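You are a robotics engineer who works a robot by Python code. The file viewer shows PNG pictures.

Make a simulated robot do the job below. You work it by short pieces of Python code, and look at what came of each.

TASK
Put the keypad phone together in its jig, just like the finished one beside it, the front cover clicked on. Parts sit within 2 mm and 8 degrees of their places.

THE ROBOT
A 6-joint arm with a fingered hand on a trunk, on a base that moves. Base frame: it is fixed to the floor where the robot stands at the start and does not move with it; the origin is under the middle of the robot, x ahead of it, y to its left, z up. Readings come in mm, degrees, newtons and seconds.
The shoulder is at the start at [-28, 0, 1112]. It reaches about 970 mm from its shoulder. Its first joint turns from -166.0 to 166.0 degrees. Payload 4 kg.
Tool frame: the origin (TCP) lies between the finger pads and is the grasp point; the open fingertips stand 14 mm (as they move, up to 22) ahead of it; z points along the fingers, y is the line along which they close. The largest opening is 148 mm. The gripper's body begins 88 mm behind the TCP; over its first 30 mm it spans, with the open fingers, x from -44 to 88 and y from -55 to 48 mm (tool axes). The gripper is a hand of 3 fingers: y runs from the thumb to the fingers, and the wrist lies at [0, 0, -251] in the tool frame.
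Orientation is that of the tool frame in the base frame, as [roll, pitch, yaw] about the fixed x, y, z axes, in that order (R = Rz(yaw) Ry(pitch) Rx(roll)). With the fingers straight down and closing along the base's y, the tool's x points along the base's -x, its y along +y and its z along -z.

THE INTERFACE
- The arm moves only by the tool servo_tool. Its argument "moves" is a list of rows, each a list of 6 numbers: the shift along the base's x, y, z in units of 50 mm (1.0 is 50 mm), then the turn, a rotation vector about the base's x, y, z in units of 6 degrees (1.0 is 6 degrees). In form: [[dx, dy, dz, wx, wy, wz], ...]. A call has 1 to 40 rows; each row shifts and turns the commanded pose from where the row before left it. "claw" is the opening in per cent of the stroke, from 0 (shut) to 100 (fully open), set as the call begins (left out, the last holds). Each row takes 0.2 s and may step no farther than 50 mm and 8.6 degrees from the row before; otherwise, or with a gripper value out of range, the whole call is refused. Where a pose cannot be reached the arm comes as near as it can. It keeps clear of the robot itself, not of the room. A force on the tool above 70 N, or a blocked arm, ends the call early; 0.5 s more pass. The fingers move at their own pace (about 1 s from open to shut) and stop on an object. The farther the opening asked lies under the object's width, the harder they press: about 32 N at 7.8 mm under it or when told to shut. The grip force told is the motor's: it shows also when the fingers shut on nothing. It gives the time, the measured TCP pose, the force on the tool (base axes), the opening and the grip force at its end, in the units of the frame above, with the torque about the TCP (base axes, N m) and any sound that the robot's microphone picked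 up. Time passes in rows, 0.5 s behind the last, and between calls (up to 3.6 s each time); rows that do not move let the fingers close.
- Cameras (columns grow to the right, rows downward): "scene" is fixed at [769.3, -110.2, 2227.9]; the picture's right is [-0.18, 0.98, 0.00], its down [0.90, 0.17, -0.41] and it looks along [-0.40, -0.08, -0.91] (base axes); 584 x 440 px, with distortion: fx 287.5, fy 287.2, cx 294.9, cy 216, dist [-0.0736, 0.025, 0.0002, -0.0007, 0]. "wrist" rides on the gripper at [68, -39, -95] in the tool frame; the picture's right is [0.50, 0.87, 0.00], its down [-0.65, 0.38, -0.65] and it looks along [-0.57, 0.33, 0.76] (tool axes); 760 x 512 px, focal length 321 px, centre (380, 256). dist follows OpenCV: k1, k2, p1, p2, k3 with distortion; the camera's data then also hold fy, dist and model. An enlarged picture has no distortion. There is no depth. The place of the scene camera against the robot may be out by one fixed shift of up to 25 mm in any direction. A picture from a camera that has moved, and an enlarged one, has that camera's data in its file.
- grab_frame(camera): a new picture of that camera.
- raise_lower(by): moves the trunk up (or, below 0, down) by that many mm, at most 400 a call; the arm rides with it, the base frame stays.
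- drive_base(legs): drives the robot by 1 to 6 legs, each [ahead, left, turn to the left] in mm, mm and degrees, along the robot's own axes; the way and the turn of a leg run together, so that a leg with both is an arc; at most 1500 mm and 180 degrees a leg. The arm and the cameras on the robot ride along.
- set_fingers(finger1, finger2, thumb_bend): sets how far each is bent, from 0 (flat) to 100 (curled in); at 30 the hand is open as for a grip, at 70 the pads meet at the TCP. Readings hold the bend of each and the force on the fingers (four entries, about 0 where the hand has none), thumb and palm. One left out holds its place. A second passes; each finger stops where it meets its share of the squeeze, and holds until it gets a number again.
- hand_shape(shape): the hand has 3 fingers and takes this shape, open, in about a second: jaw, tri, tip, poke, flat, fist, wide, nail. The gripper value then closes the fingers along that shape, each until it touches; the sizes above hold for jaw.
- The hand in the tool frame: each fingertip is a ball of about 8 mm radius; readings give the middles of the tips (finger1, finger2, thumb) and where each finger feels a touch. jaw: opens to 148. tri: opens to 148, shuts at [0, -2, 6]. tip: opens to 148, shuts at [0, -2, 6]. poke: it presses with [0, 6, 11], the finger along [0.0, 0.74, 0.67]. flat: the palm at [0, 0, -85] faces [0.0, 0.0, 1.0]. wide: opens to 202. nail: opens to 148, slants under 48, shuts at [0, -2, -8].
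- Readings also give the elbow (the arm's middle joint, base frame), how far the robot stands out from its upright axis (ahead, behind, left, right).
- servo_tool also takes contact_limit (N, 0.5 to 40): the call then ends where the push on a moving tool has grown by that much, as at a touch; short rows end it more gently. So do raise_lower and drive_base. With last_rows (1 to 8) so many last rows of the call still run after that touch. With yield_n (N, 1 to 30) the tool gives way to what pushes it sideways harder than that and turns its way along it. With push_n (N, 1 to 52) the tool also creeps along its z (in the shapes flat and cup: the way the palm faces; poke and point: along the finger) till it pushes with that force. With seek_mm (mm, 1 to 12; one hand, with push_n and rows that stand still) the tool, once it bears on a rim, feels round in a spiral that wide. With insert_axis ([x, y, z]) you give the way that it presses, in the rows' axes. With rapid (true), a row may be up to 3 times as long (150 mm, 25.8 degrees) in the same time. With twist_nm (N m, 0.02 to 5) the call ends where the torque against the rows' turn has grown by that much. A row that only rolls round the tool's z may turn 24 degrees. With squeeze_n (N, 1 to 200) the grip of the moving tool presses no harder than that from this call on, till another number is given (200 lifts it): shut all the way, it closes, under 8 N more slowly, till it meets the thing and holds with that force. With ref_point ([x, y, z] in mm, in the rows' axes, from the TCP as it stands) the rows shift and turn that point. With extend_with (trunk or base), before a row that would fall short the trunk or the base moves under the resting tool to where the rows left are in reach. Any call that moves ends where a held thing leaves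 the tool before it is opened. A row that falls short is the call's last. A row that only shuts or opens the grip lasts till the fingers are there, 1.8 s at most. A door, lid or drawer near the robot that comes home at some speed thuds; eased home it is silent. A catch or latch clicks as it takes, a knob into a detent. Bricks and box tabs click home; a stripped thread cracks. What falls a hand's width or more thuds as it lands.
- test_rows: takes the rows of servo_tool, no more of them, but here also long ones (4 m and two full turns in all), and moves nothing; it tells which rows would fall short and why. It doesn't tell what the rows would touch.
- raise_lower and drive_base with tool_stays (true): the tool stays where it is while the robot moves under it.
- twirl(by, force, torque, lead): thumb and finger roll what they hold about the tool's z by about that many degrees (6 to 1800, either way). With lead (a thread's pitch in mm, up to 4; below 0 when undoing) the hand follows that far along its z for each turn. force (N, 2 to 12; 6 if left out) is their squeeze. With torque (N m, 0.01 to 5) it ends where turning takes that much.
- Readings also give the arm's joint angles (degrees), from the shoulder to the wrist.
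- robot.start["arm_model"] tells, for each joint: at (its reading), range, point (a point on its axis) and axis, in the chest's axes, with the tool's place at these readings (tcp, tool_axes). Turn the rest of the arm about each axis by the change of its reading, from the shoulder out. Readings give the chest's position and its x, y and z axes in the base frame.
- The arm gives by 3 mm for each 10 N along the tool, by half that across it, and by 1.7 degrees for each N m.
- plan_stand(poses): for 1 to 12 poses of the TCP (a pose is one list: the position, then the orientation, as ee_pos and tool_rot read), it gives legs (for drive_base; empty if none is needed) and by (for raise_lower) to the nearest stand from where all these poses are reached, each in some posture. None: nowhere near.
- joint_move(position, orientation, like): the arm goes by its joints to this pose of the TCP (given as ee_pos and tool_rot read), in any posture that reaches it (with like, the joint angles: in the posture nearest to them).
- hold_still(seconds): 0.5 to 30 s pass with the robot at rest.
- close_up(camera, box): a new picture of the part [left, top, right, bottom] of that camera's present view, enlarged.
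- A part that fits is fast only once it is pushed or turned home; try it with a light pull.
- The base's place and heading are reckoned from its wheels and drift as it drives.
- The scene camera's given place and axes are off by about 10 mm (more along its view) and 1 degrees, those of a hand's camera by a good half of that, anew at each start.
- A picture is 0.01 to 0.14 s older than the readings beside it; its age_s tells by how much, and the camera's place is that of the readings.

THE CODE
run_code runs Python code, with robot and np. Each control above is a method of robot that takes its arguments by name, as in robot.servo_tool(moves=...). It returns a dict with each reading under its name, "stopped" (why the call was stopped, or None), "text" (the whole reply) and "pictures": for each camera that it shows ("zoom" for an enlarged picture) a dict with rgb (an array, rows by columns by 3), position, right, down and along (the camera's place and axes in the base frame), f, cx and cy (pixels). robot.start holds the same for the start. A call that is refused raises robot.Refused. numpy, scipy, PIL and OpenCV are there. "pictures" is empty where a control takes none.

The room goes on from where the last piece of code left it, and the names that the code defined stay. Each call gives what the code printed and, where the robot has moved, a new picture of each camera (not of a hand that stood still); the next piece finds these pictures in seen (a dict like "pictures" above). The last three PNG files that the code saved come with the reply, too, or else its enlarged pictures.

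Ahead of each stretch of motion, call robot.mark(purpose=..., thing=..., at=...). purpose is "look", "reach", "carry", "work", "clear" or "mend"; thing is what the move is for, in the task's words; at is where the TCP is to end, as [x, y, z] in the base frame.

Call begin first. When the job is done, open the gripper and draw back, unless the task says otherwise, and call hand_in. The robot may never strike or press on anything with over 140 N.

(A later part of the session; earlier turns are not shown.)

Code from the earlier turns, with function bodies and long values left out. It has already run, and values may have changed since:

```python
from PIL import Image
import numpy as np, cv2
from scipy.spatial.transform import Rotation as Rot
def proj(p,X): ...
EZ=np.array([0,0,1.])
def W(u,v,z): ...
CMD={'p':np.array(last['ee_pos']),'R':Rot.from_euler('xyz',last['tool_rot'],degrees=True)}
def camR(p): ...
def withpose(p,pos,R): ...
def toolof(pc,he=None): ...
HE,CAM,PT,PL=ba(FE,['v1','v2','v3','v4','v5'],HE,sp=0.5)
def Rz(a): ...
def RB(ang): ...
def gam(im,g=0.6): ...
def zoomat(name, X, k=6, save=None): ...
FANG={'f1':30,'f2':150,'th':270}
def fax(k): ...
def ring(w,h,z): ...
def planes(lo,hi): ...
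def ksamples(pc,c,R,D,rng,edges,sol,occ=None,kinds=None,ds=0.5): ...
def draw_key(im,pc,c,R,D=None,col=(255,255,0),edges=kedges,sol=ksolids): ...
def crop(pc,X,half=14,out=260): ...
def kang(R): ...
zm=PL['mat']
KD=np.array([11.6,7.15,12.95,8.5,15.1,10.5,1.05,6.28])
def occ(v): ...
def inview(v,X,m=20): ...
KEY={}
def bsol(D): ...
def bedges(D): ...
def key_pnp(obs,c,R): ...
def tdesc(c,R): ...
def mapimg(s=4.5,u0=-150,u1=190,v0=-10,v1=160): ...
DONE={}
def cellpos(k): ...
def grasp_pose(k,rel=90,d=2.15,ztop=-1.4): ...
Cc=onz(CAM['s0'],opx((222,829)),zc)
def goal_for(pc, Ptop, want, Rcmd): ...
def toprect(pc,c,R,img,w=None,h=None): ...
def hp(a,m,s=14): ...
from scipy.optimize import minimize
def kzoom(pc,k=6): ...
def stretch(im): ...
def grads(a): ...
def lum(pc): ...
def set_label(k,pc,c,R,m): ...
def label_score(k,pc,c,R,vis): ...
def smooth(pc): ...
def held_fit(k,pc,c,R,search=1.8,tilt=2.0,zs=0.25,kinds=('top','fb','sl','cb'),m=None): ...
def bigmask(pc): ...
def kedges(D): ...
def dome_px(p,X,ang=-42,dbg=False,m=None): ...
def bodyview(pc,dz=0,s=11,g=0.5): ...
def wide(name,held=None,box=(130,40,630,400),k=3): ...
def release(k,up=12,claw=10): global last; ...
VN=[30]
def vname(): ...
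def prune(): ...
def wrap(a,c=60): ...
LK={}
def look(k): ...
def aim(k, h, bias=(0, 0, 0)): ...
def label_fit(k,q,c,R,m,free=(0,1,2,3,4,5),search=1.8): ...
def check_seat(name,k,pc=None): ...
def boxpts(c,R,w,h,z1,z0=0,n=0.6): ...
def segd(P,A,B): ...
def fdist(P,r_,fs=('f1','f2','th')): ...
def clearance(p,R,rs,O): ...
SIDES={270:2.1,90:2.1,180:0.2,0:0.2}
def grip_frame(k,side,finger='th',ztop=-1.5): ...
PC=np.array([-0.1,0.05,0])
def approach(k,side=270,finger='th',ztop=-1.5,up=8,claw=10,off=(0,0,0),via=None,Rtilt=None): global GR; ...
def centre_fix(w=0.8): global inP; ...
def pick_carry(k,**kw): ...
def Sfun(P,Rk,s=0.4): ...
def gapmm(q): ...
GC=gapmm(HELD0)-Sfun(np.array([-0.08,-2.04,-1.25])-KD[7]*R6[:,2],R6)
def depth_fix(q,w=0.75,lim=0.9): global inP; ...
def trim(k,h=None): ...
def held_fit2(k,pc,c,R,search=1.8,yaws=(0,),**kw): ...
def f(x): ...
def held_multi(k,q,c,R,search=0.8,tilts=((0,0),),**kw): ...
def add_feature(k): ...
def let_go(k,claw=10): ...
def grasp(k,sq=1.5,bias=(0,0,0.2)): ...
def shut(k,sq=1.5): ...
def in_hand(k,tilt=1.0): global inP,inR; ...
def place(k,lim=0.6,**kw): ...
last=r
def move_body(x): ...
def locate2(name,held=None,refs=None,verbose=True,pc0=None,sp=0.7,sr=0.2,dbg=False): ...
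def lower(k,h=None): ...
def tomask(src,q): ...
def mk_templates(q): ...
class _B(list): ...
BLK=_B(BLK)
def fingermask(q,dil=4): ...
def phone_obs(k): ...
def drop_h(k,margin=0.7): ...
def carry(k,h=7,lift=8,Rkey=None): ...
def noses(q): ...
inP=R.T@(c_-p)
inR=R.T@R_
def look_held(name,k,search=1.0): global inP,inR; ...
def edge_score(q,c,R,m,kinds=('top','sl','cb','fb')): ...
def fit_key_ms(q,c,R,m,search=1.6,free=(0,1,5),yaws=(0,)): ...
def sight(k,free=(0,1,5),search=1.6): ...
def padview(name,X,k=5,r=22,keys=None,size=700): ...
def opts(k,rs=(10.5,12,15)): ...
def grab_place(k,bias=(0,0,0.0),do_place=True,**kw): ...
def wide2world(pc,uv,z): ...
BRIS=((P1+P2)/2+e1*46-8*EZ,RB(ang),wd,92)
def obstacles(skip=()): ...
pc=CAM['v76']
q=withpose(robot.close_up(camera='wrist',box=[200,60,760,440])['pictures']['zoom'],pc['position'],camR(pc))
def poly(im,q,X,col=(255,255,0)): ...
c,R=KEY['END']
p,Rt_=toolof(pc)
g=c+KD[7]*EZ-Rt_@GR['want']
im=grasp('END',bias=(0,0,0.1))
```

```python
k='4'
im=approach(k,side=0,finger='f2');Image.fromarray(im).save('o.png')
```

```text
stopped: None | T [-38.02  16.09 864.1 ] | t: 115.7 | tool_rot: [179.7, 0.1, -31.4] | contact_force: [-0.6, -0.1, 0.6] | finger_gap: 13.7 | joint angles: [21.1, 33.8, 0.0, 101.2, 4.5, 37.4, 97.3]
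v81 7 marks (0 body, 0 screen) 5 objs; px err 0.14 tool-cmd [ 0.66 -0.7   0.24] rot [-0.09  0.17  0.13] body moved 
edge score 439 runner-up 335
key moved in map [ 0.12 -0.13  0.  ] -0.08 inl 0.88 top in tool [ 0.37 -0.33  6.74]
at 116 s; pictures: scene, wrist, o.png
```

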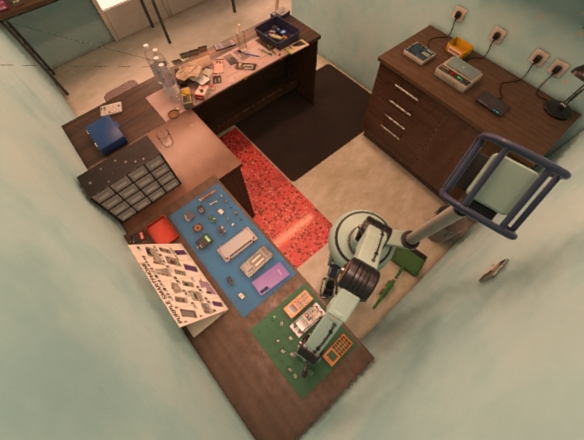

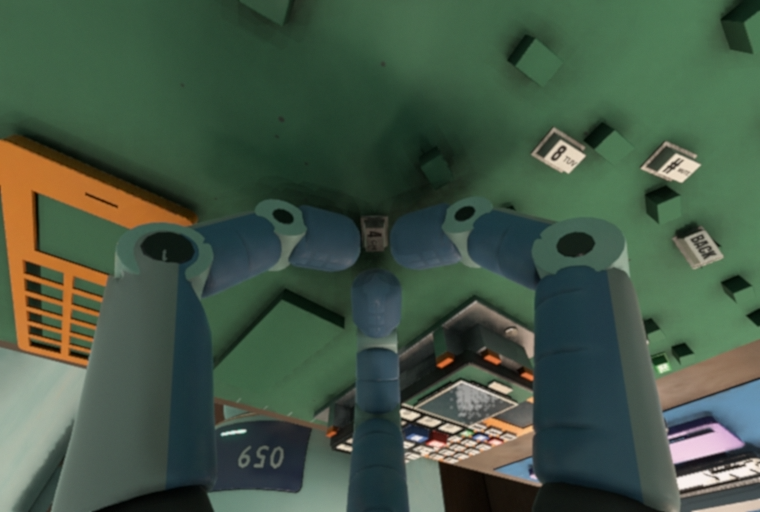

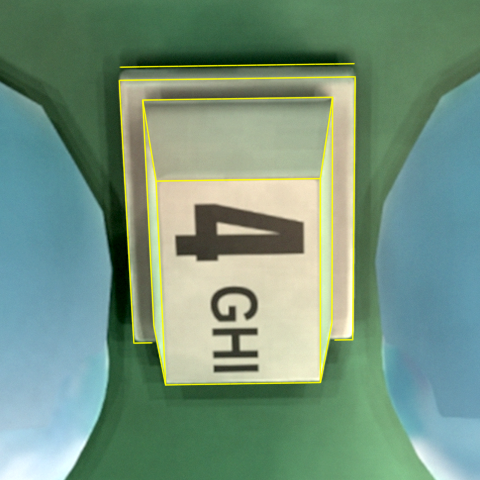

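```python
def grab_place(k,bias=(0,0,0.0),do_place=True,w=0.5,**kw):
    im=grasp(k,bias=bias)
    if im is None: return
    GR['im']=im;depth_fix(GR['qz'],w=w);top=inP+KD[7]*inR[:,2];tl=np.degrees(np.arccos(min(1,abs(inR[2,2]))));print('tilt in hand',round(tl,1))
    Image.fromarray(im).save('o.png')
    if do_place and tl<4 and -2.4<top[2]<-0.5 and min(np.array(last['finger forces'])[[0,1,4]])>0.6: place(k,**kw)
    else: print('NOT CARRIED')
grab_place('4',w=0.2)
```

```text
stopped: None | T [-38.14  17.03 856.3 ] | t: 116.4 | contact_force: [0.0, 0.9, 0.0] | finger forces: [0.1, 0.0, 0.0, 0.0, 0.0, 0.0]
stopped: None | T [-38.14  17.03 856.3 ] | t: 117.3 | contact_force: [-0.5, -0.1, 1.1] | finger_gap: 5.2 | finger forces: [2.2, 2.2, 0.1, 0.0, 2.0, 0.0] | fingertips: [[9.6, 6.4, -7.2], [-9.7, 5.9, -7.7], [-0.1, -11.3, -7.8]]
  >> touch: [[6.9, -0.2, -0.3], [-4.5, 6.0, -1.5], [3.0, -5.8, -0.4]]
v82 7 marks (0 body, 0 screen) 6 objs; px err 0.26 tool-cmd [ 0.75 -0.02  0.98] rot [-0.05  0.32  0.14] body moved 
1.17 ncc 0.96 label shift [-0.47  1.14] -1.1; edg inl 0.98; change [-0.56  1.14  0.01] [-0.05  0.51 -1.6 ]
top in tool [ 0.07  0.7  -0.76] noses (325.0, 418.0) gap-S 0.45
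gap says dz -0.27 top in tool now [ 0.11  0.68 -0.82]
tilt in hand 0.7
stopped: None | T [ 41.3  -97.11 891.9 ] | t: 119.5 | contact_force: [0.0, -0.9, -0.2] | finger_gap: 5.0 | finger forces: [1.6, 1.6, 0.0, 0.0, 1.6, 0.0] | joint angles: [26.9, 17.8, 0.0, 128.2, 6.8, 26.4, 34.4]
  >> touch: [[7.0, 0.4, -0.2], [-5.7, 4.3, 0.2], [3.3, -6.6, 0.6]]
v83 11 marks (3 body, 1 screen) 1 objs; px err 0.09 tool-cmd [ 1.08 -0.88 -0.15] rot [-0.09 -0.05  0.07] body moved [0.12 0.07 0.07]
1.18 ncc 0.94 label shift [-0.06  0.06] 0.9; edge inl 1.00; change [0.09 0.02 0.01] [-0.45 -1.78  0.38] noses (325.0, 418.0)
key in cell [ 0.55 -0.73  7.26] yaw 0.21 tilt [-1.87  0.43] top in tool [ 0.24  0.69 -0.82] gap-S 0.25
release height 2.9
stopped: None | T [ 41.17 -96.95 886.3 ] | t: 120.2 | contact_force: [-0.1, 0.3, 1.0] | finger forces: [1.6, 1.7, 0.0, 0.0, 1.6, 0.0]
  >> touch: [[7.8, 0.5, -0.1], [-4.5, 4.7, 0.5], [2.7, -5.6, -0.1]]
v84 13 marks (5 body, 2 screen) 1 objs; px err 0.16 tool-cmd [ 0.09  0.   -0.5 ] rot [-0.12 -0.09  0.06] body moved [ 0.08  0.05 -0.07]
1.15 ncc 0.95 label shift [ 0.02 -0.01] 0.8; edge inl 0.99; change [ 0.01 -0.07  0.01] [-0.56 -0.17 -0.55] noses (325.0, 418.0)
key in cell [-0.52  0.17  2.8 ] yaw -0.31 tilt [-2.08  1.03] top in tool [ 0.24  0.68 -0.83] gap-S 0.25
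stopped: None | T [ 40.53 -97.74 899.9 ] | t: 121.8 | ee_pos: [637.8, -49.1, 899.9] | contact_force: [-0.8, 0.9, -0.8] | finger_gap: 15.0 | fingertips: [[14.4, 8.4, -7.3], [-13.8, 8.6, -7.3], [0.4, -16.1, -8.0]]
v85 11 marks (4 body, 2 screen) 0 objs; px err 0.07 tool-cmd [ 0.2  -0.21 -0.33] rot [-0.07 -0.07  0.13] body moved [-0.   -0.01  0.  ]
SEAT 4 if flat: offset [-0.14  0.23] yaw -0.2 ncc 0.993 | free tilt [-0.03  0.01] ncc 0.993
at 122 s; pictures: scene, wrist, o.png
```

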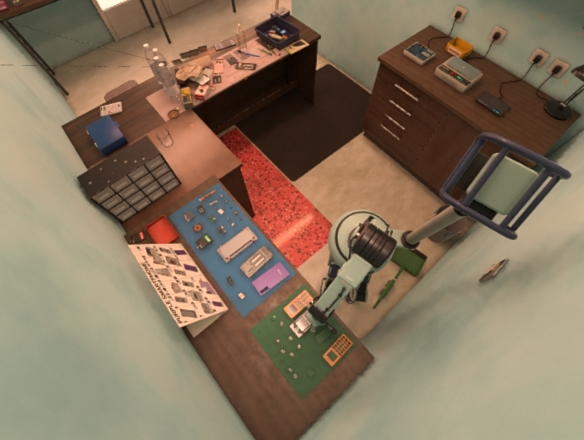

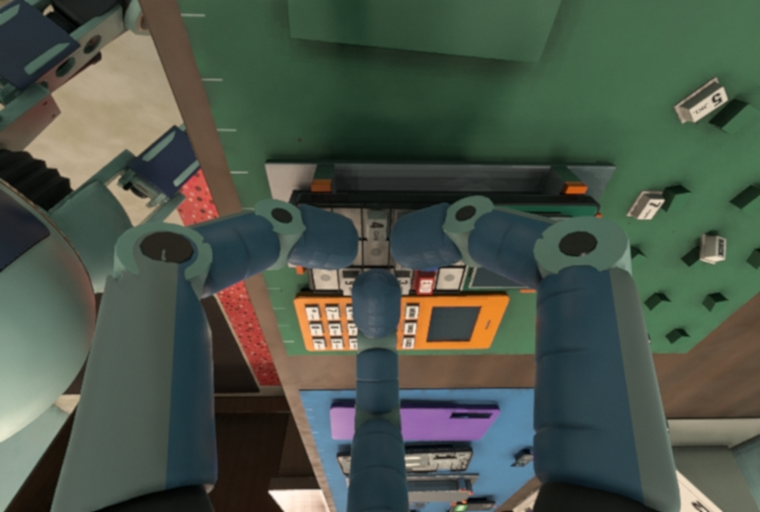

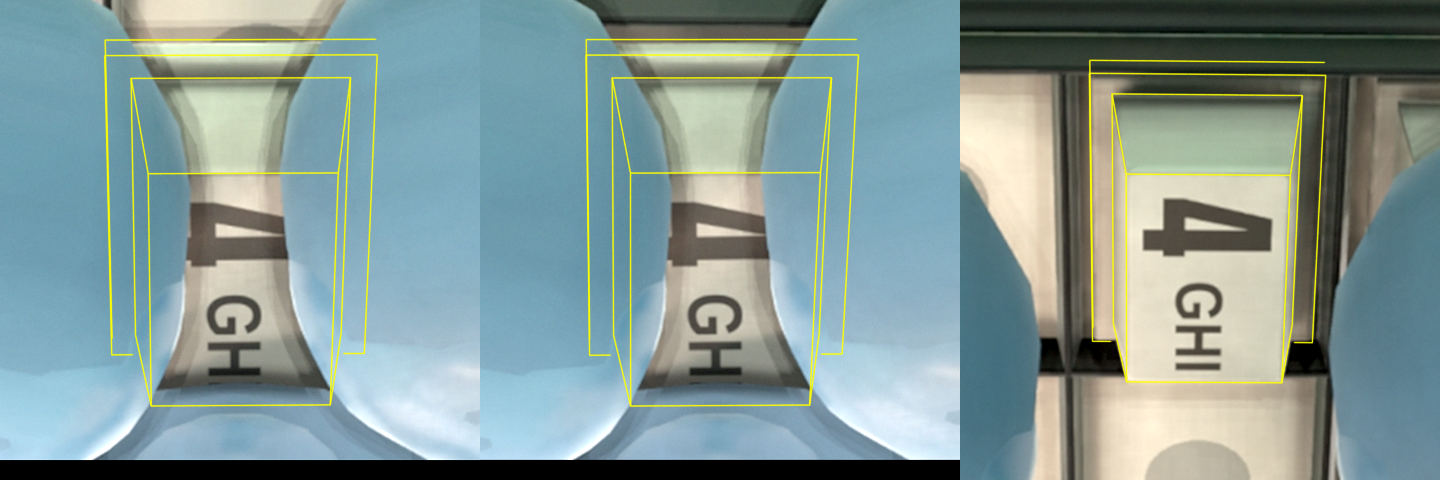

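```python
def near_obs(k,rad=75):
    c=KEY[k][0];O=[]
    for n,P in obstacles((k,)):
        s=(np.linalg.norm((P-c)[:,:2],axis=1)<rad)&(P[:,2]>zm+3)
        if s.any(): O.append((n,P[s]))
    return O
def best_grip(k,side,finger,ro=14.6,ztop=-1.3,maxoff=2.0,maxyaw=10,verbose=True,tilt=0):
    O=near_obs(k);c,R=KEY[k];g,Rg,want,yaw=grip_frame(k,side,finger,ztop);KP=boxpts(c,R,KD[0]+0.3,KD[1]+0.3,KD[7]);ALL=np.vstack([P for n,P in O])
    def ev(x):
        Rt=Rot.from_rotvec(np.radians([x[3]*tilt,x[4]*tilt,x[2]*maxyaw]));R2=(Rt*Rg).as_matrix();off=np.r_[x[:2]*maxoff,0];p=c+KD[7]*EZ-R2@(want+PC+off)
        Q=(ALL-p)@R2;co=min(fdist(Q,r_).min() for r_ in (11,ro));ck=fdist((KP-p)@R2,ro).min();return co,ck,Rt,off,p,R2
    def cost(x):
        co,ck,*_=ev(x);return -min(co,2.0)+2*max(0,CK0-ck)+0.25*(x@x)+20*max(0,np.hypot(*x[:2])-1)+20*max(0,abs(x[2])-1)+20*max(0,np.hypot(*x[3:])-1)
    s=min((minimize(cost,x0,method='Nelder-Mead',options=dict(maxfev=300,initial_simplex=x0+np.r_[np.zeros((1,5)),np.eye(5)*0.4])) for x0 in (np.zeros(5),np.array([0,0,-.6,0,0]),np.array([0,0,.6,0,0]))),key=lambda s:s.fun)
    co,ck,Rt,off,p,R2=ev(s.x)
    if verbose: print(k,side,finger,'yaw',round(yaw),'turn',np.degrees(Rt.as_rotvec()).round(1),'off',off.round(1),'room',clearance(p,R2,(11,ro),O),'to key',round(ck,1))
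    return dict(side=side,finger=finger,ztop=ztop,off=off,Rtilt=Rt)
c,R=KEY['5'];g,Rg,want,yaw=grip_frame('5',180,'f1',-1.3);KP=boxpts(c,R,KD[0]+0.3,KD[1]+0.3,KD[7])
print([round(fdist((KP-g)@Rg.as_matrix(),r_).min(),2) for r_ in (11.3,12,14.6)])
CK0=round(fdist((KP-g)@Rg.as_matrix(),11.3).min(),2)+1.2
G={}
for k,side,f_ in (('MENU',180,'f1'),('5',180,'f1'),('TORCH',180,'f1'),('CALL',180,'f1'),('#',0,'f2'),('8',90,'f1'),('8',0,'f2')):
    G[k,side]=best_grip(k,side,f_)
```

```text
[0.55, 1.08, 3.19]
MENU 180 f1 yaw 68 turn [0. 0. 0.] off [0. 0. 0.] room (6.7, '*') to key 3.2
5 180 f1 yaw 41 turn [-0.  -0.  -5.8] off [0.6 1.4 0. ] room (2.0, 'blk9') to key 2.2
TORCH 180 f1 yaw 45 turn [ 0.  -0.  -2.9] off [-1.3 -1.   0. ] room (1.4, 'blk11') to key 3.2
CALL 180 f1 yaw 67 turn [-0. -0. -4.] off [0.7 1.9 0. ] room (1.3, 'blk12') to key 2.0
# 0 f2 yaw 38 turn [0.  0.  8.2] off [-1.2 -0.3  0. ] room (2.0, 'blk1') to key 2.1
8 90 f1 yaw 1 turn [-0.  -0.   6.6] off [-0.9  1.   0. ] room (0.5, 'blk5') to key 2.3
8 0 f2 yaw 31 turn [  0.   0. -10.] off [1.2 1.6 0. ] room (1.7, 'blk5') to key 2.7
at 122 s; pictures: none, as the robot has not moved
```

```python
k='5'
im=approach(k,**G[k,180]);Image.fromarray(im).save('o.png')
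def room(k,ro=14.6):
    c,R=KEY[k];p,Rt_=toolof(GR['pc']);Rn=(GR['R']*CMD['R'].inv()).as_matrix()@Rt_;g=c+KD[7]*R[:,2]-Rn@GR['want'];print('room',clearance(g,Rn,(11,ro),near_obs(k)))
room(k)
```

```text
stopped: None | T [ -3.33  36.27 862.7 ] | t: 123.5 | tool_rot: [-179.9, 0.0, 34.7] | contact_force: [-0.7, -0.1, -0.3] | finger_gap: 15.0 | joint angles: [25.6, 35.1, 0.0, 99.2, 5.8, 38.5, 25.7]
v86 2 marks (0 body, 0 screen) 14 objs; px err 0.37 tool-cmd [ 1.36  0.11 -1.17] rot [-0.07 -0.07  0.  ] body moved 
edge score 293 runner-up 201
key moved in map [0.07 0.15 0.  ] -0.49 inl 0.83 top in tool [1.95 1.22 5.53]
room (1.8, 'blk9')
at 123 s; pictures: scene, wrist, o.png
```

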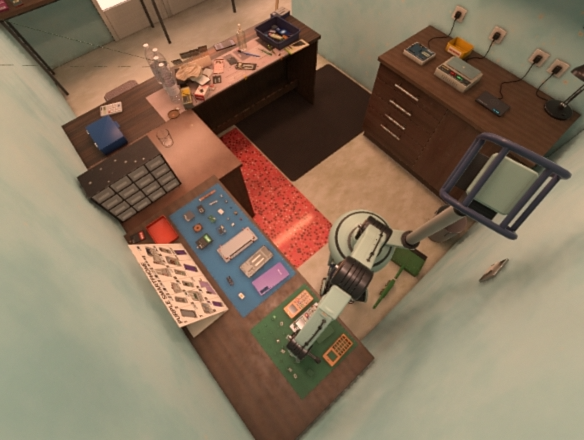

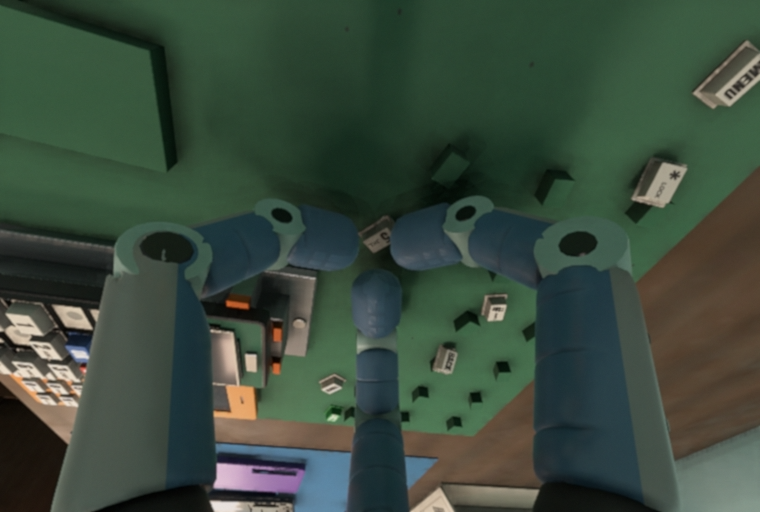

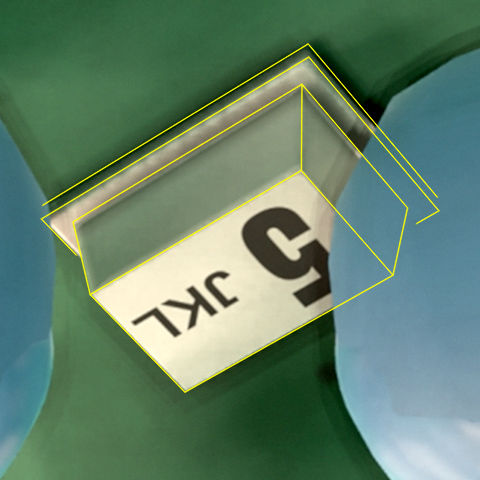

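```python
def in_hand(k,tilt=1.0):
    global inP,inR
    n=vname();pc=wide(n,k,box=(100,60,660,460));p,R=toolof(pc);qz=kzoom(pc,10);c,Rk=KEY[k]
    nom=fax(GR['finger'])[0]*SIDES[GR['side']]+PC+[0.1,0.45,0];d=p+R@nom-(c+KD[7]*Rk[:,2]);d[2]=0
    yn=wrap(np.degrees(np.arctan2(R[1,0],R[0,0]))-(kang(Rk)-90+GR['side']+FANG[GR['finger']]));yn=(yn+180)%360-180
    outs=[held_multi(k,qz,c+0.8*d,Rk@Rz(a),search=1.6,zs=0.03,tilt=tilt) for a in ((0,) if abs(yn)<3 else (0,yn*0.6))]
    s_,c_,R_,info,im=max(outs,key=lambda o:o[0]);print(round(s_,2),info[:44],info[info.index('inl'):],'moved',(c_-c).round(1),round(kang(R_)-kang(Rk),1))
    inP=R.T@(c_-p);inR=R.T@R_;print('top in tool',R.T@(c_+KD[7]*R_[:,2]-p),'noses',noses(qz),'gap-S',round(gapmm(qz)-GC-Sfun(inP,inR),2));GR['qz']=qz
    return im
im=grasp('5',bias=(0,0,0.0))
if im is not None: Image.fromarray(im).save('o.png');print(inR)
```

```text
stopped: None | T [ -4.27  35.36 856.5 ] | t: 124.1 | contact_force: [0.2, -0.4, 0.9] | finger forces: [0.1, 0.1, 0.0, 0.1, 0.0, 0.0]
stopped: None | T [ -4.28  35.22 857.  ] | t: 125.2 | contact_force: [-0.4, -0.2, 0.0] | finger_gap: 6.8 | finger forces: [1.3, 1.2, 0.0, 0.0, 1.3, 0.0] | fingertips: [[9.5, 6.1, -7.6], [-9.4, 4.9, -7.8], [0.6, -10.9, -8.0]]
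  >> touch: [[5.9, 1.1, 0.1], [-6.9, 0.3, -1.0], [-2.7, -5.7, -0.7]]
v87 2 marks (0 body, 0 screen) 11 objs; px err 0.23 tool-cmd [ 1.57  0.36 -0.67] rot [-0.12 -0.02  0.08] body moved 
1.31 ncc 0.96 label shift [-0.04 -0.97] -3.2; edg inl 0.93; change [-0.04 -1.07  0.  ] [-1.12 -0.04 -3.13] moved [-0.8  1.2  0. ] -6.3
top in tool [ 0.78 -0.1  -0.8 ] noses (308.0, 414.0) gap-S 0.03
[[-0.86 -0.51 -0.01]
 [-0.51  0.86  0.02]
 [-0.    0.02 -1.  ]]
at 125 s; pictures: scene, wrist, o.png
```

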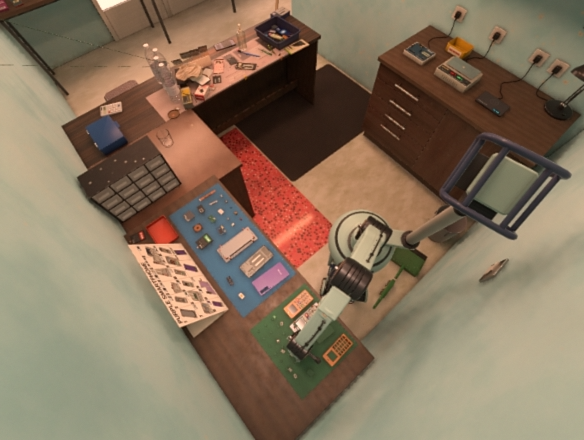

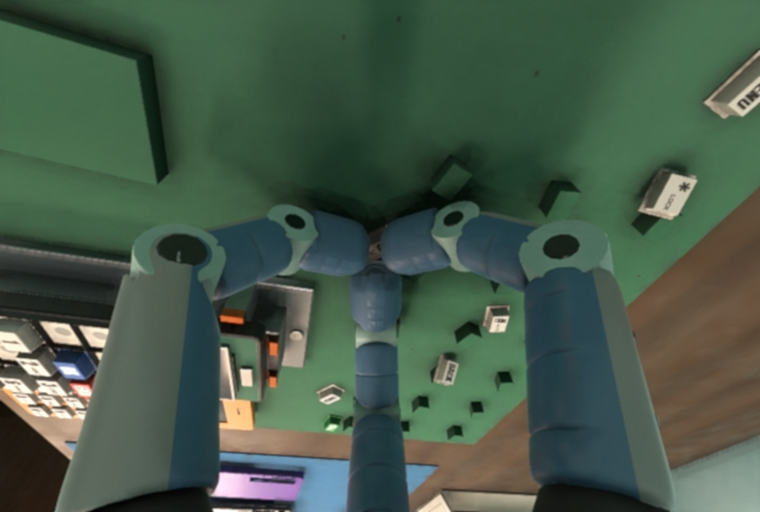

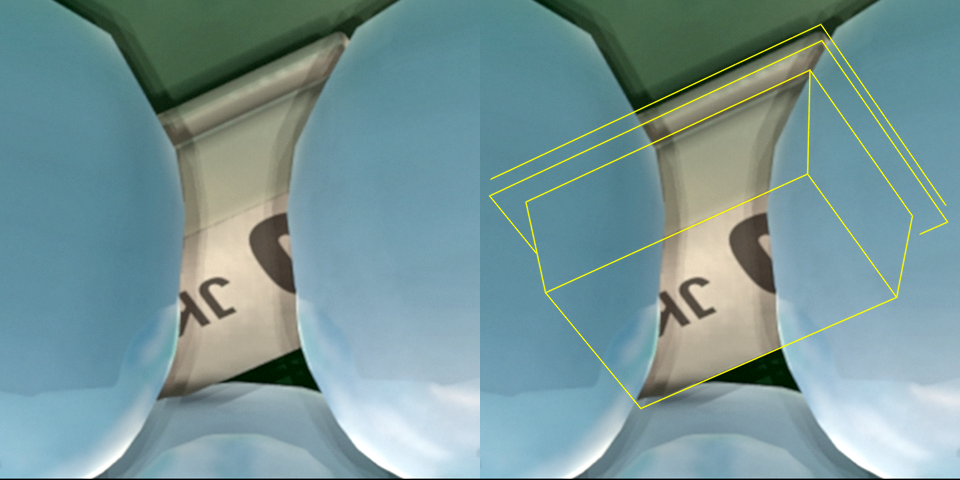

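```python
place('5')
```

```text
stopped: None | T [ 60.03 -94.36 891.9 ] | t: 127.5 | contact_force: [0.6, 0.0, -0.3] | finger_gap: 7.2 | finger forces: [0.8, 0.6, 0.0, 0.0, 0.5, 0.1] | joint angles: [30.1, 17.6, 0.0, 128.6, 9.4, 25.9, -30.4]
  >> touch: [[6.0, 3.1, -1.6], [-7.6, -0.6, 0.2], [-3.5, -5.5, -1.4]]
v88 12 marks (2 body, 4 screen) 12 objs; px err 0.14 tool-cmd [0.83 1.16 0.81] rot [ 0.25 -0.06 -0.1 ] body moved [-0.09  0.09 -0.07]
1.25 ncc 0.93 label shift [-0.2   0.03] -0.0; edg inl 0.99; change [-0.11 -0.25  0.  ] [-2.18 -0.82 -0.78] noses (314.0, 418.0)
key in cell [0.44 1.05 8.21] yaw -0.69 tilt [-0.78  2.45] top in tool [ 0.96 -0.   -0.8 ] gap-S -0.24
release height 3.1
stopped: None | T [ 59.53 -95.95 888.9 ] | t: 128.2 | contact_force: [0.3, 0.0, 0.7] | finger forces: [0.6, 0.6, 0.1, 0.0, 0.5, 0.1]
  >> touch: [[5.8, 2.2, -1.2], [-6.5, 0.9, 0.1], [-3.6, -6.0, -0.2]]
v89 18 marks (6 body, 4 screen) 10 objs; px err 0.13 tool-cmd [0.87 0.74 0.5 ] rot [ 0.28 -0.16 -0.11] body moved [-0.    0.    0.01]
1.28 ncc 0.94 label shift [-0.03  0.03] 0.9; edge inl 0.99; change [-0.07 -0.04 -0.  ] [-0.47  0.44  0.46] noses (315.0, 419.0)
key in cell [0.3  0.58 3.8 ] yaw -0.29 tilt [-0.39  2.99] top in tool [ 0.98  0.02 -0.8 ] gap-S -0.19
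stopped: None | T [ 59.84 -94.91 900.5 ] | t: 129.7 | ee_pos: [627.7, -65.8, 900.5] | contact_force: [0.4, 1.2, -0.4] | finger_gap: 14.4 | fingertips: [[13.8, 8.1, -7.8], [-12.3, 7.7, -8.1], [0.7, -14.9, -8.5]]
v90 15 marks (5 body, 4 screen) 10 objs; px err 0.09 tool-cmd [0.87 0.53 0.16] rot [ 0.23 -0.16 -0.13] body moved [-0.05 -0.03 -0.  ]
SEAT 5 if flat: offset [0.14 0.43] yaw -0.3 ncc 0.993 | free tilt [-0.24  0.33] ncc 0.994
at 130 s; pictures: scene, wrist, o.png
```

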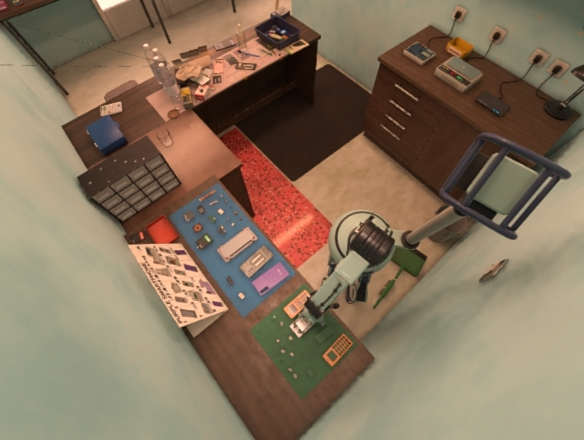

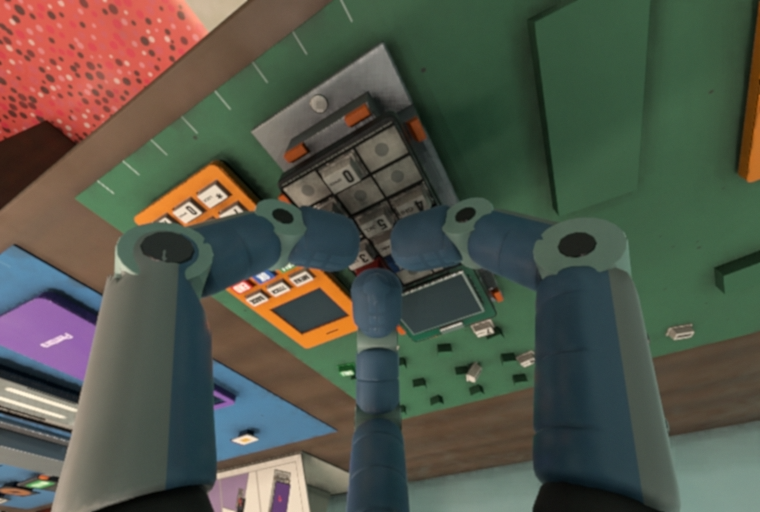

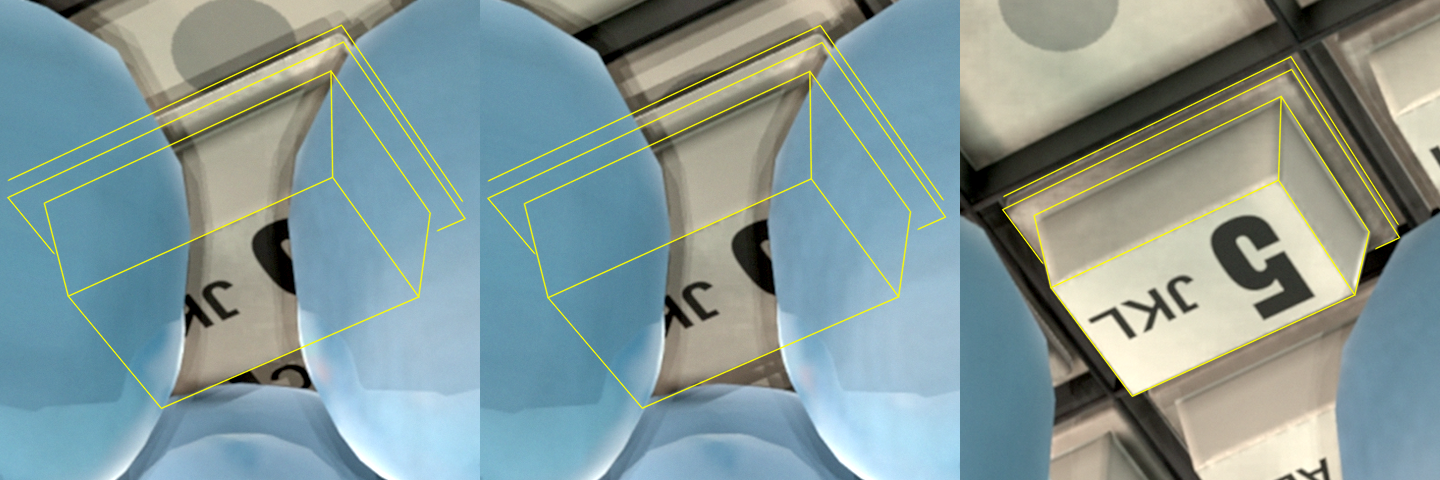

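```python
k='MENU'
im=approach(k,side=180,finger='f1',ztop=-1.6);Image.fromarray(im).save('o.png');room(k)
```

```text
stopped: None | T [-83.05 124.64 863.5 ] | t: 132.1 | tool_rot: [-179.9, 0.1, 67.9] | contact_force: [0.6, -0.1, -0.4] | finger_gap: 14.4 | joint angles: [20.5, 48.4, 0.0, 70.2, 3.6, 53.7, -0.1]
v91 0 marks (0 body, 0 screen) 10 objs; px err None tool-cmd [0.49 0.05 0.24] rot [-0.4   0.27  0.17] body moved 
edge score 287 runner-up 205
key moved in map [-0.33 -0.14  0.  ] -0.07 inl 0.88 top in tool [0.93 0.15 6.64]
room (6.8, '*')
at 132 s; pictures: scene, wrist, o.png
```

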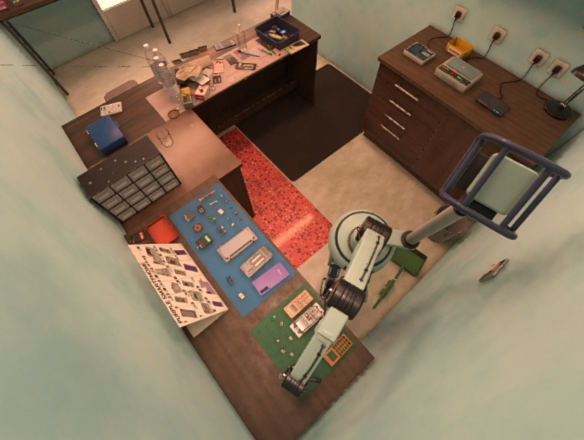

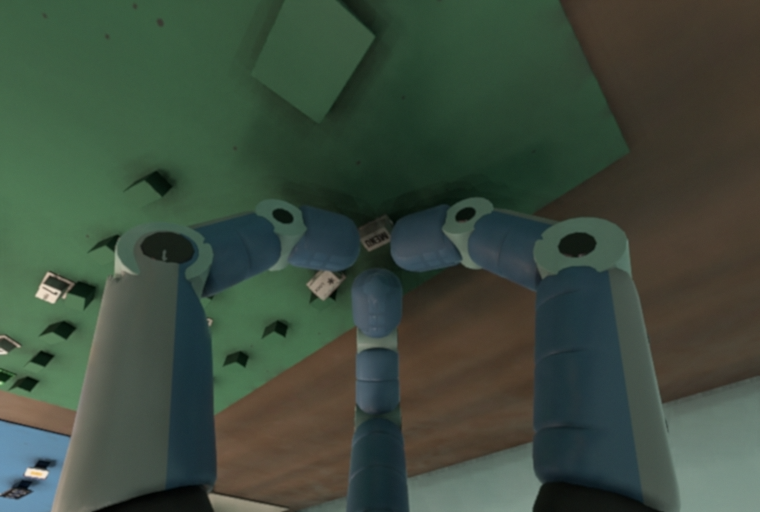

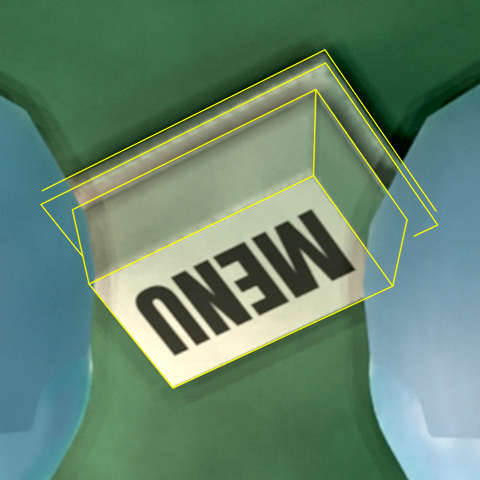

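```python
QS={}
QS['*']=[zoomat('v91',KEY['*'][0],k=8)]
grab_place('MENU',w=0.3)
```

```text
stopped: None | T [-85.12 124.49 857.  ] | t: 132.7 | contact_force: [0.6, 0.6, 0.3] | finger forces: [0.0, 0.0, 0.0, 0.0, 0.0, 0.1]
stopped: None | T [-85.03 124.69 857.2 ] | t: 133.7 | contact_force: [0.4, -0.2, 2.0] | finger_gap: 5.8 | finger forces: [3.0, 1.9, 0.0, 0.0, 1.9, 0.0] | fingertips: [[10.2, 5.6, -8.0], [-10.3, 4.7, -6.5], [0.3, -11.2, -7.5]]
  >> touch: [[5.6, 2.5, 0.0], [-6.6, 1.1, 0.0], [-3.1, -6.7, 0.0]]
v92 0 marks (0 body, 0 screen) 10 objs; px err None tool-cmd [ 0.1   0.06 -0.09] rot [ 0.02  0.01 -0.11] body moved 
1.26 ncc 0.96 label shift [-0.71 -1.1 ] 0.4; edge inl 0.93; change [-0.72 -1.08 -0.  ] [0.18 0.07 0.54] moved [ 0.5  1.5 -0. ] 0.5
top in tool [ 1.25 -0.11 -1.94] noses (315.0, 411.0) gap-S -1.6
gap says dz 0.97 top in tool now [ 1.05 -0.   -1.67]
tilt in hand 0.3
stopped: None | T [ 40.9  -58.42 890.6 ] | t: 136.0 | contact_force: [0.5, 0.0, -0.9] | finger_gap: 6.1 | finger forces: [1.6, 1.5, 0.0, 0.0, 1.5, 0.0] | joint angles: [28.6, 22.0, 0.0, 120.1, 7.7, 31.3, -25.6]
  >> touch: [[5.4, 3.0, -0.4], [-7.4, 0.5, 0.3], [-3.1, -6.2, 0.1]]
v93 13 marks (9 body, 3 screen) 11 objs; px err 0.14 tool-cmd [ 0.62 -0.    0.09] rot [ 0.17 -0.08 -0.06] body moved [ 0.07 -0.05  0.  ]
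1.23 ncc 0.97 label shift [-0.07  0.03] -0.8; edg inl 0.90; change [ 0.01  0.02 -0.  ] [ 0.   -0.76 -0.44] noses (316.0, 411.0)
slid in the pinch by 0.52
key in cell [0.37 0.61 6.98] yaw -0.45 tilt [-0.75  0.19] top in tool [ 0.72  0.26 -1.15] gap-S -1.22
release height 3.0
stopped: None | T [ 41.09 -58.66 886.3 ] | t: 136.7 | contact_force: [-0.5, 0.0, 0.3] | finger forces: [1.7, 1.6, 0.0, 0.0, 1.5, 0.0]
  >> touch: [[6.0, 3.0, 0.5], [-6.8, 0.0, 0.5], [-2.4, -5.8, 0.1]]
v94 12 marks (8 body, 4 screen) 11 objs; px err 0.09 tool-cmd [0.77 0.61 0.09] rot [ 0.2  -0.11 -0.1 ] body moved [ 0.05 -0.01  0.02]
1.25 ncc 0.97 label shift [0.   0.01] -0.4; edges inl 0.93; change [ 0.08 -0.02  0.  ] [-0.09 -0.76 -0.13] noses (316.0, 411.0)
key in cell [0.31 0.71 3.43] yaw -0.59 tilt [-1.55  0.35] top in tool [ 0.72  0.26 -1.15] gap-S -0.39
NOT RELEASED
at 137 s; pictures: scene, wrist, o.png
```

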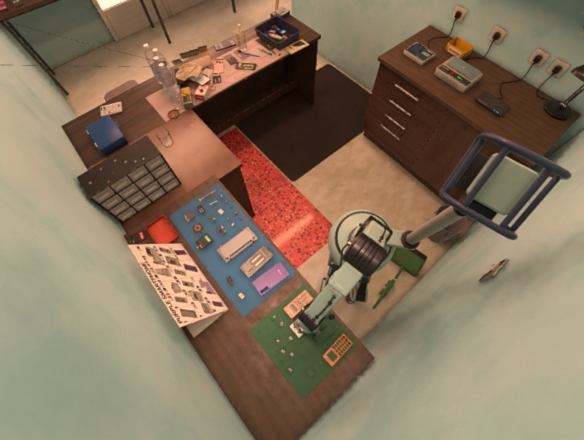

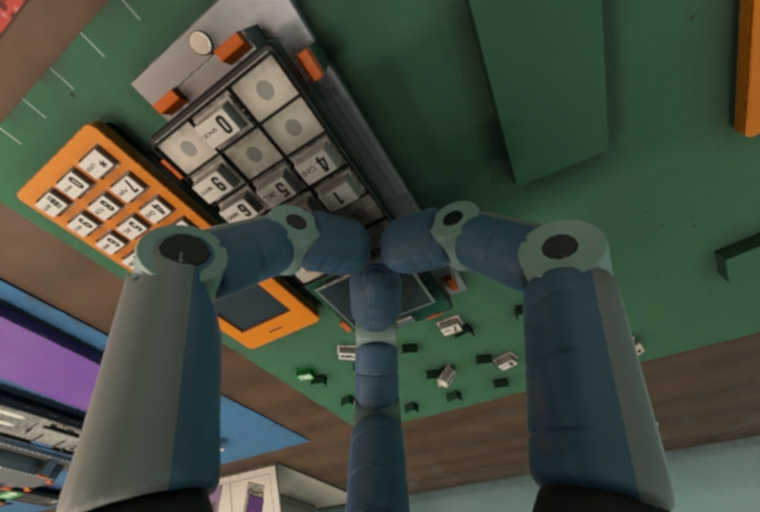

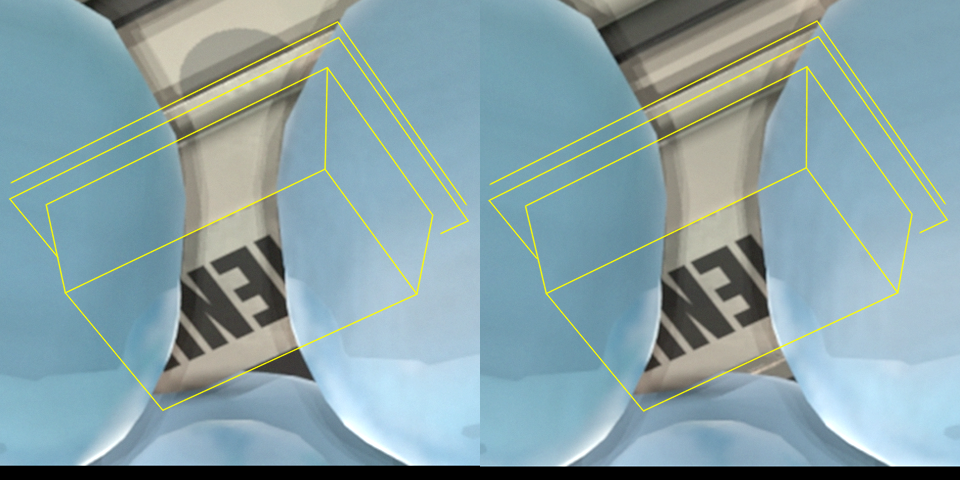

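```python
def settle(k,h=None,lim=0.62,f=1.0):
    LK['off'][:2]*=f
    ims=[trim(k,h)[:,480:]]
    if np.abs(LK['off'][:2]).max()<lim and LK['R'][2,2]>np.cos(np.radians(12)): ims.append(let_go(k)[:,480:])
    else: print('NOT RELEASED')
    Image.fromarray(np.hstack(ims)).save('o.png')
settle('MENU',2.9,f=0.8)
```

```text
stopped: None | T [ 40.88 -58.71 886.1 ] | t: 137.2 | contact_force: [0.7, 0.4, 0.1] | finger forces: [1.6, 1.6, 0.0, 0.0, 1.3, 0.0]
  >> touch: [[6.1, 3.2, -0.6], [-6.7, 0.3, -0.4], [-3.4, -6.1, 0.3]]
v95 11 marks (7 body, 4 screen) 11 objs; px err 0.12 tool-cmd [ 0.35  0.38 -0.34] rot [ 0.22 -0.1  -0.08] body moved [0.04 0.02 0.01]
1.24 ncc 0.96 label shift [0.   0.02] -0.2; edges inl 0.93; change [0.03 0.01 0.  ] [ 0.09 -0.26 -0.08] noses (316.0, 411.0)
key in cell [-0.36 -0.03  2.48] yaw -0.68 tilt [-1.77  0.27] top in tool [ 0.72  0.26 -1.15] gap-S -0.4
stopped: None | T [ 41.52 -58.7  899.6 ] | t: 138.8 | ee_pos: [667.3, -74.7, 899.6] | contact_force: [-0.3, -0.6, -0.4] | finger_gap: 14.3 | fingertips: [[12.8, 8.7, -7.9], [-13.7, 8.6, -6.6], [0.3, -15.8, -8.0]]
v96 14 marks (10 body, 3 screen) 13 objs; px err 0.14 tool-cmd [0.42 0.   0.43] rot [ 0.13 -0.1  -0.07] body moved [-0.05 -0.   -0.02]
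SEAT MENU if flat: offset [-0.27  0.32] yaw -0.6 ncc 0.991 | free tilt [0.37 0.97] ncc 0.995
at 139 s; pictures: scene, wrist, o.png
```

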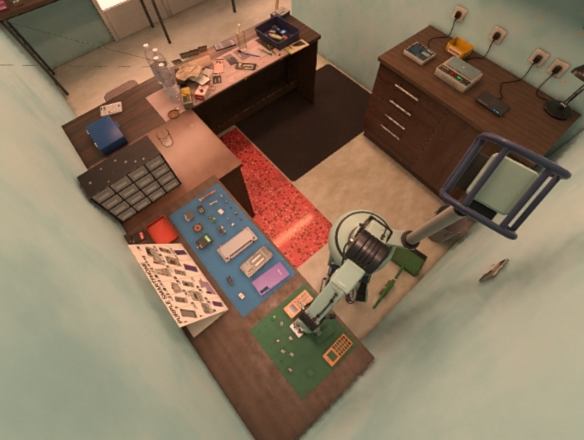

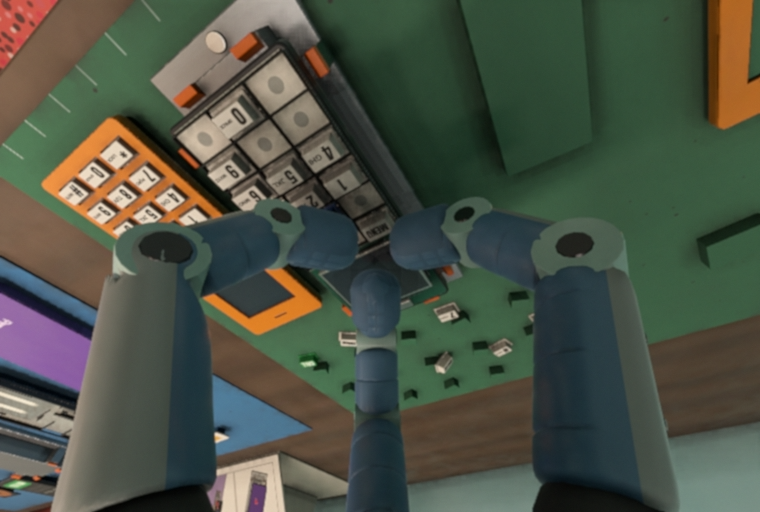

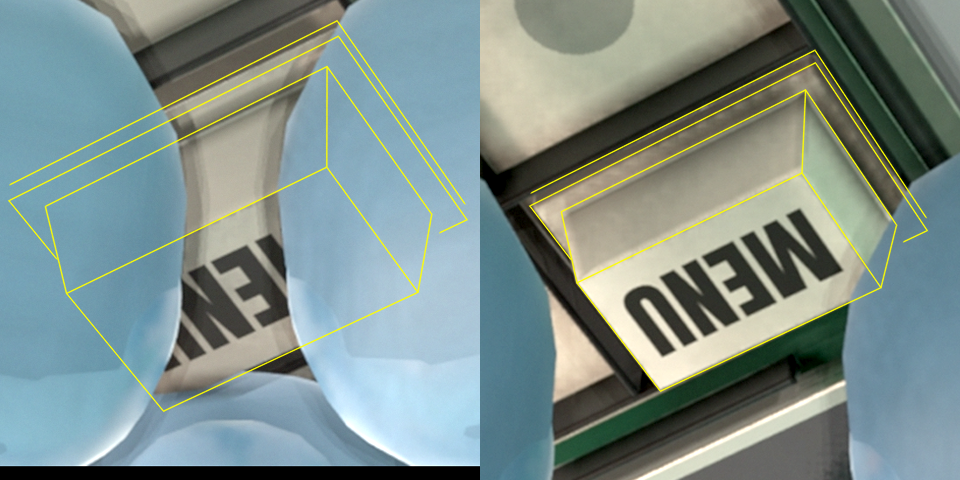

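```python
k='TORCH'
im=approach(k,**G[k,180]);room(k)
def overview(name,box=(130,80,630,420),size=900):
    pc=CAM[name];q=withpose(robot.close_up(camera='wrist',box=list(box))['pictures']['zoom'],pc['position'],camR(pc));im=gam(q['rgb'],0.8).copy()
    def ok(X): return ((X-q['position'])@q['along']>25).all()
    for X in [W(139,-75,zm)+ring(58,134,12)@RB(-38).T]+[c+ring(10.5,7.2,8)@R.T for c,R in BLK]+[c+ring(KD[0],KD[1],KD[7])@R.T for kk,(c,R) in KEY.items() if kk not in DONE]:
        if ok(X): poly(im,q,X)
    return cv2.resize(im,(int(480*im.shape[1]/im.shape[0]),480),interpolation=cv2.INTER_AREA)
Image.fromarray(np.hstack([im,overview(f'v{VN[0]}')])).save('o.png');print(VN)
```

```text
stopped: None | T [118.77  36.87 864.3 ] | t: 140.6 | tool_rot: [-179.8, -0.1, 42.3] | contact_force: [0.2, -0.1, 0.1] | finger_gap: 14.0 | joint angles: [39.1, 34.5, 0.0, 102.5, 8.9, 37.1, 2.1]
v97 1 marks (0 body, 0 screen) 6 objs; px err 0.03 tool-cmd [-0.01  0.21  0.15] rot [-0.03 -0.02 -0.13] body moved 
edge score 296 runner-up 203
key moved in map [ 0.15 -0.02  0.  ] -0.32 inl 0.84 top in tool [-1.46 -1.    6.86]
room (1.4, 'blk15')
[97]
at 141 s; pictures: scene, wrist, o.png
```

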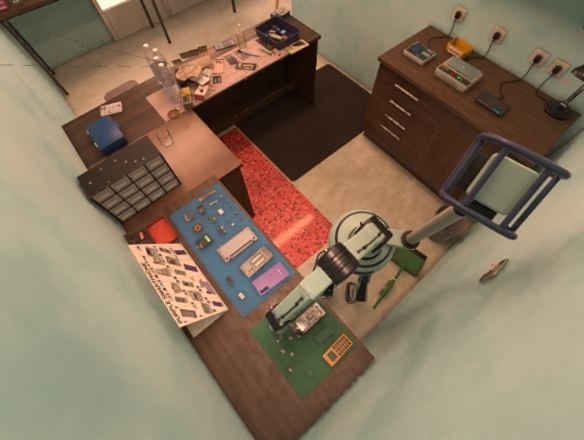

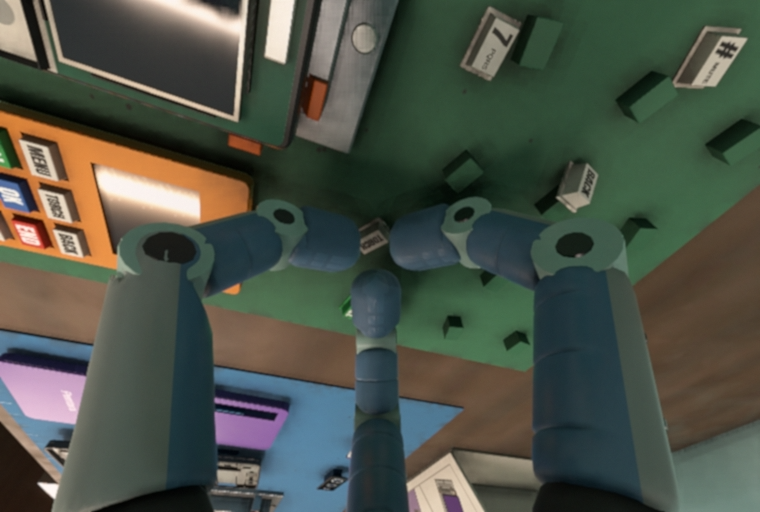

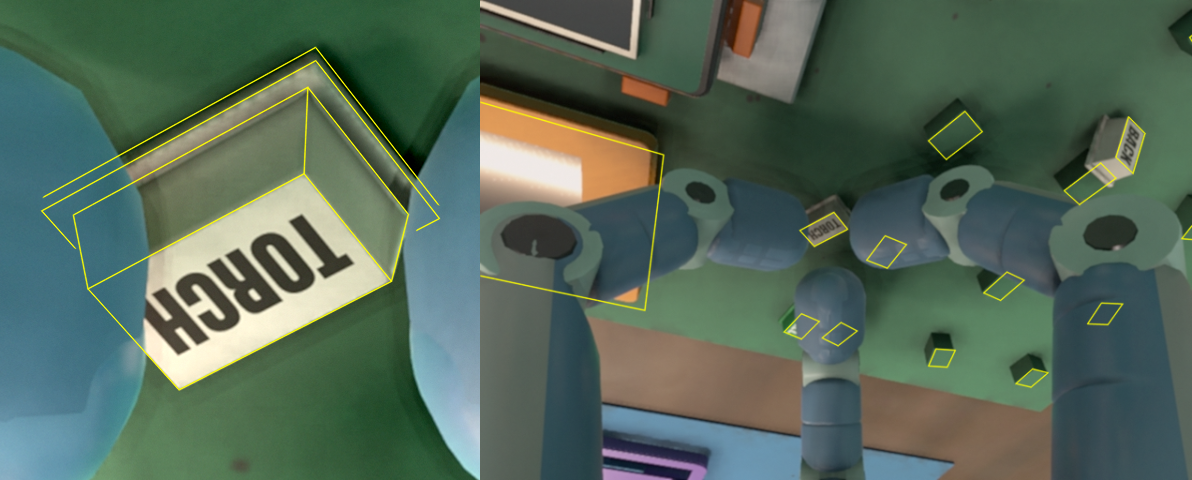

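```python
QS['BACK']=[zoomat('v97',KEY['BACK'][0],k=8)];QS['7']=[zoomat('v97',KEY['7'][0]+3*EZ,k=6)]
GR['g0']=-0.4
grab_place('TORCH',w=0.0)
```

```text
stopped: None | T [117.8  37.1 855.3] | t: 141.4 | contact_force: [-0.1, 0.4, 0.3] | finger forces: [0.1, 0.1, 0.1, 0.0, 0.0, 0.0]
stopped: None | T [117.94  37.09 855.8 ] | t: 142.3 | contact_force: [-0.8, -0.4, 0.0] | finger_gap: 4.7 | finger forces: [2.0, 2.7, 0.1, 0.0, 1.4, 0.0] | fingertips: [[10.2, 6.1, -7.0], [-10.1, 6.1, -6.9], [0.0, -11.0, -8.7]]
  >> touch: [[4.3, 5.9, 0.4], [-7.6, 0.6, 1.4], [-4.2, -5.3, 0.6]]
v98 0 marks (0 body, 0 screen) 5 objs; px err None tool-cmd [0.49 0.29 0.57] rot [-0.04  0.06 -0.34] body moved 
1.35 ncc 0.98 label shift [ 0.01 -0.28] 1.2; edge inl 0.99; change [-0.01 -0.38  0.  ] [-1.17  0.2   0.73] moved [ 1.3 -0.   0. ] 0.7
top in tool [ 0.08  0.06 -0.89] noses (317.0, 409.0) gap-S 0.17
gap says dz -0.1 top in tool now [ 0.08  0.06 -0.89]
tilt in hand 1.2
stopped: None | T [ 57.26 -57.51 891.4 ] | t: 144.1 | contact_force: [-0.6, 0.3, -0.6] | finger_gap: 5.3 | finger forces: [1.6, 1.6, 0.0, 0.0, 1.4, 0.0] | joint angles: [30.4, 21.1, 0.0, 122.1, 7.6, 28.7, -24.8]
  >> touch: [[3.4, 4.3, 0.6], [-7.2, 0.4, 0.9], [-4.2, -5.5, 0.9]]
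v99 14 marks (10 body, 1 screen) 10 objs; px err 0.07 tool-cmd [ 0.5   0.36 -0.28] rot [-0.24  0.06  0.01] body moved [-0.07  0.   -0.02]
1.24 ncc 0.96 label shift [-0.09 -0.05] -2.9; edg inl 0.98; change [-0.14 -0.14  0.  ] [-0.82  0.45 -3.47] noses (315.0, 409.0)
slid in the pinch by -0.22
key in cell [-0.06  0.29  7.33] yaw -3.42 tilt [0.38 0.58] top in tool [ 0.35 -0.04 -1.11] gap-S 0.51
release height 3.4
stopped: None | T [ 59.58 -58.45 887.1 ] | t: 145.0 | contact_force: [0.7, -0.1, -0.6] | finger forces: [1.6, 1.6, 0.1, 0.1, 1.3, 0.0]
  >> touch: [[5.3, 3.8, 0.1], [-6.7, -0.3, 1.1], [-3.8, -5.9, 0.7]]
v100 14 marks (10 body, 2 screen) 10 objs; px err 0.13 tool-cmd [ 1.11 -0.25  0.15] rot [0.11 0.15 0.01] body moved [0.03 0.   0.03]
1.25 ncc 0.97 label shift [-0. -0.] 0.5; edges [( inl 0.98; change [-0.08 -0.01  0.  ] [0.01 0.67 0.24] noses (315.0, 409.0)
key in cell [ 0.55 -0.25  3.97] yaw 0.29 tilt [1.25 0.86] top in tool [ 0.35 -0.04 -1.11] gap-S 0.17
stopped: None | T [ 58.06 -58.8  899.9 ] | t: 146.7 | ee_pos: [656.7, -87.4, 899.9] | contact_force: [0.5, -0.2, -1.1] | finger_gap: 15.3 | fingertips: [[12.3, 8.0, -8.2], [-13.9, 7.4, -7.6], [-0.8, -16.1, -7.7]]
v101 16 marks (10 body, 1 screen) 12 objs; px err 0.13 tool-cmd [ 0.79 -0.19  0.12] rot [0.06 0.04 0.01] body moved [-0.11 -0.   -0.02]
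SEAT TORCH if flat: offset [0.11 0.15] yaw -0.0 ncc 0.994 | free tilt [0.08 0.73] ncc 0.995
at 147 s; pictures: scene, wrist, o.png
```

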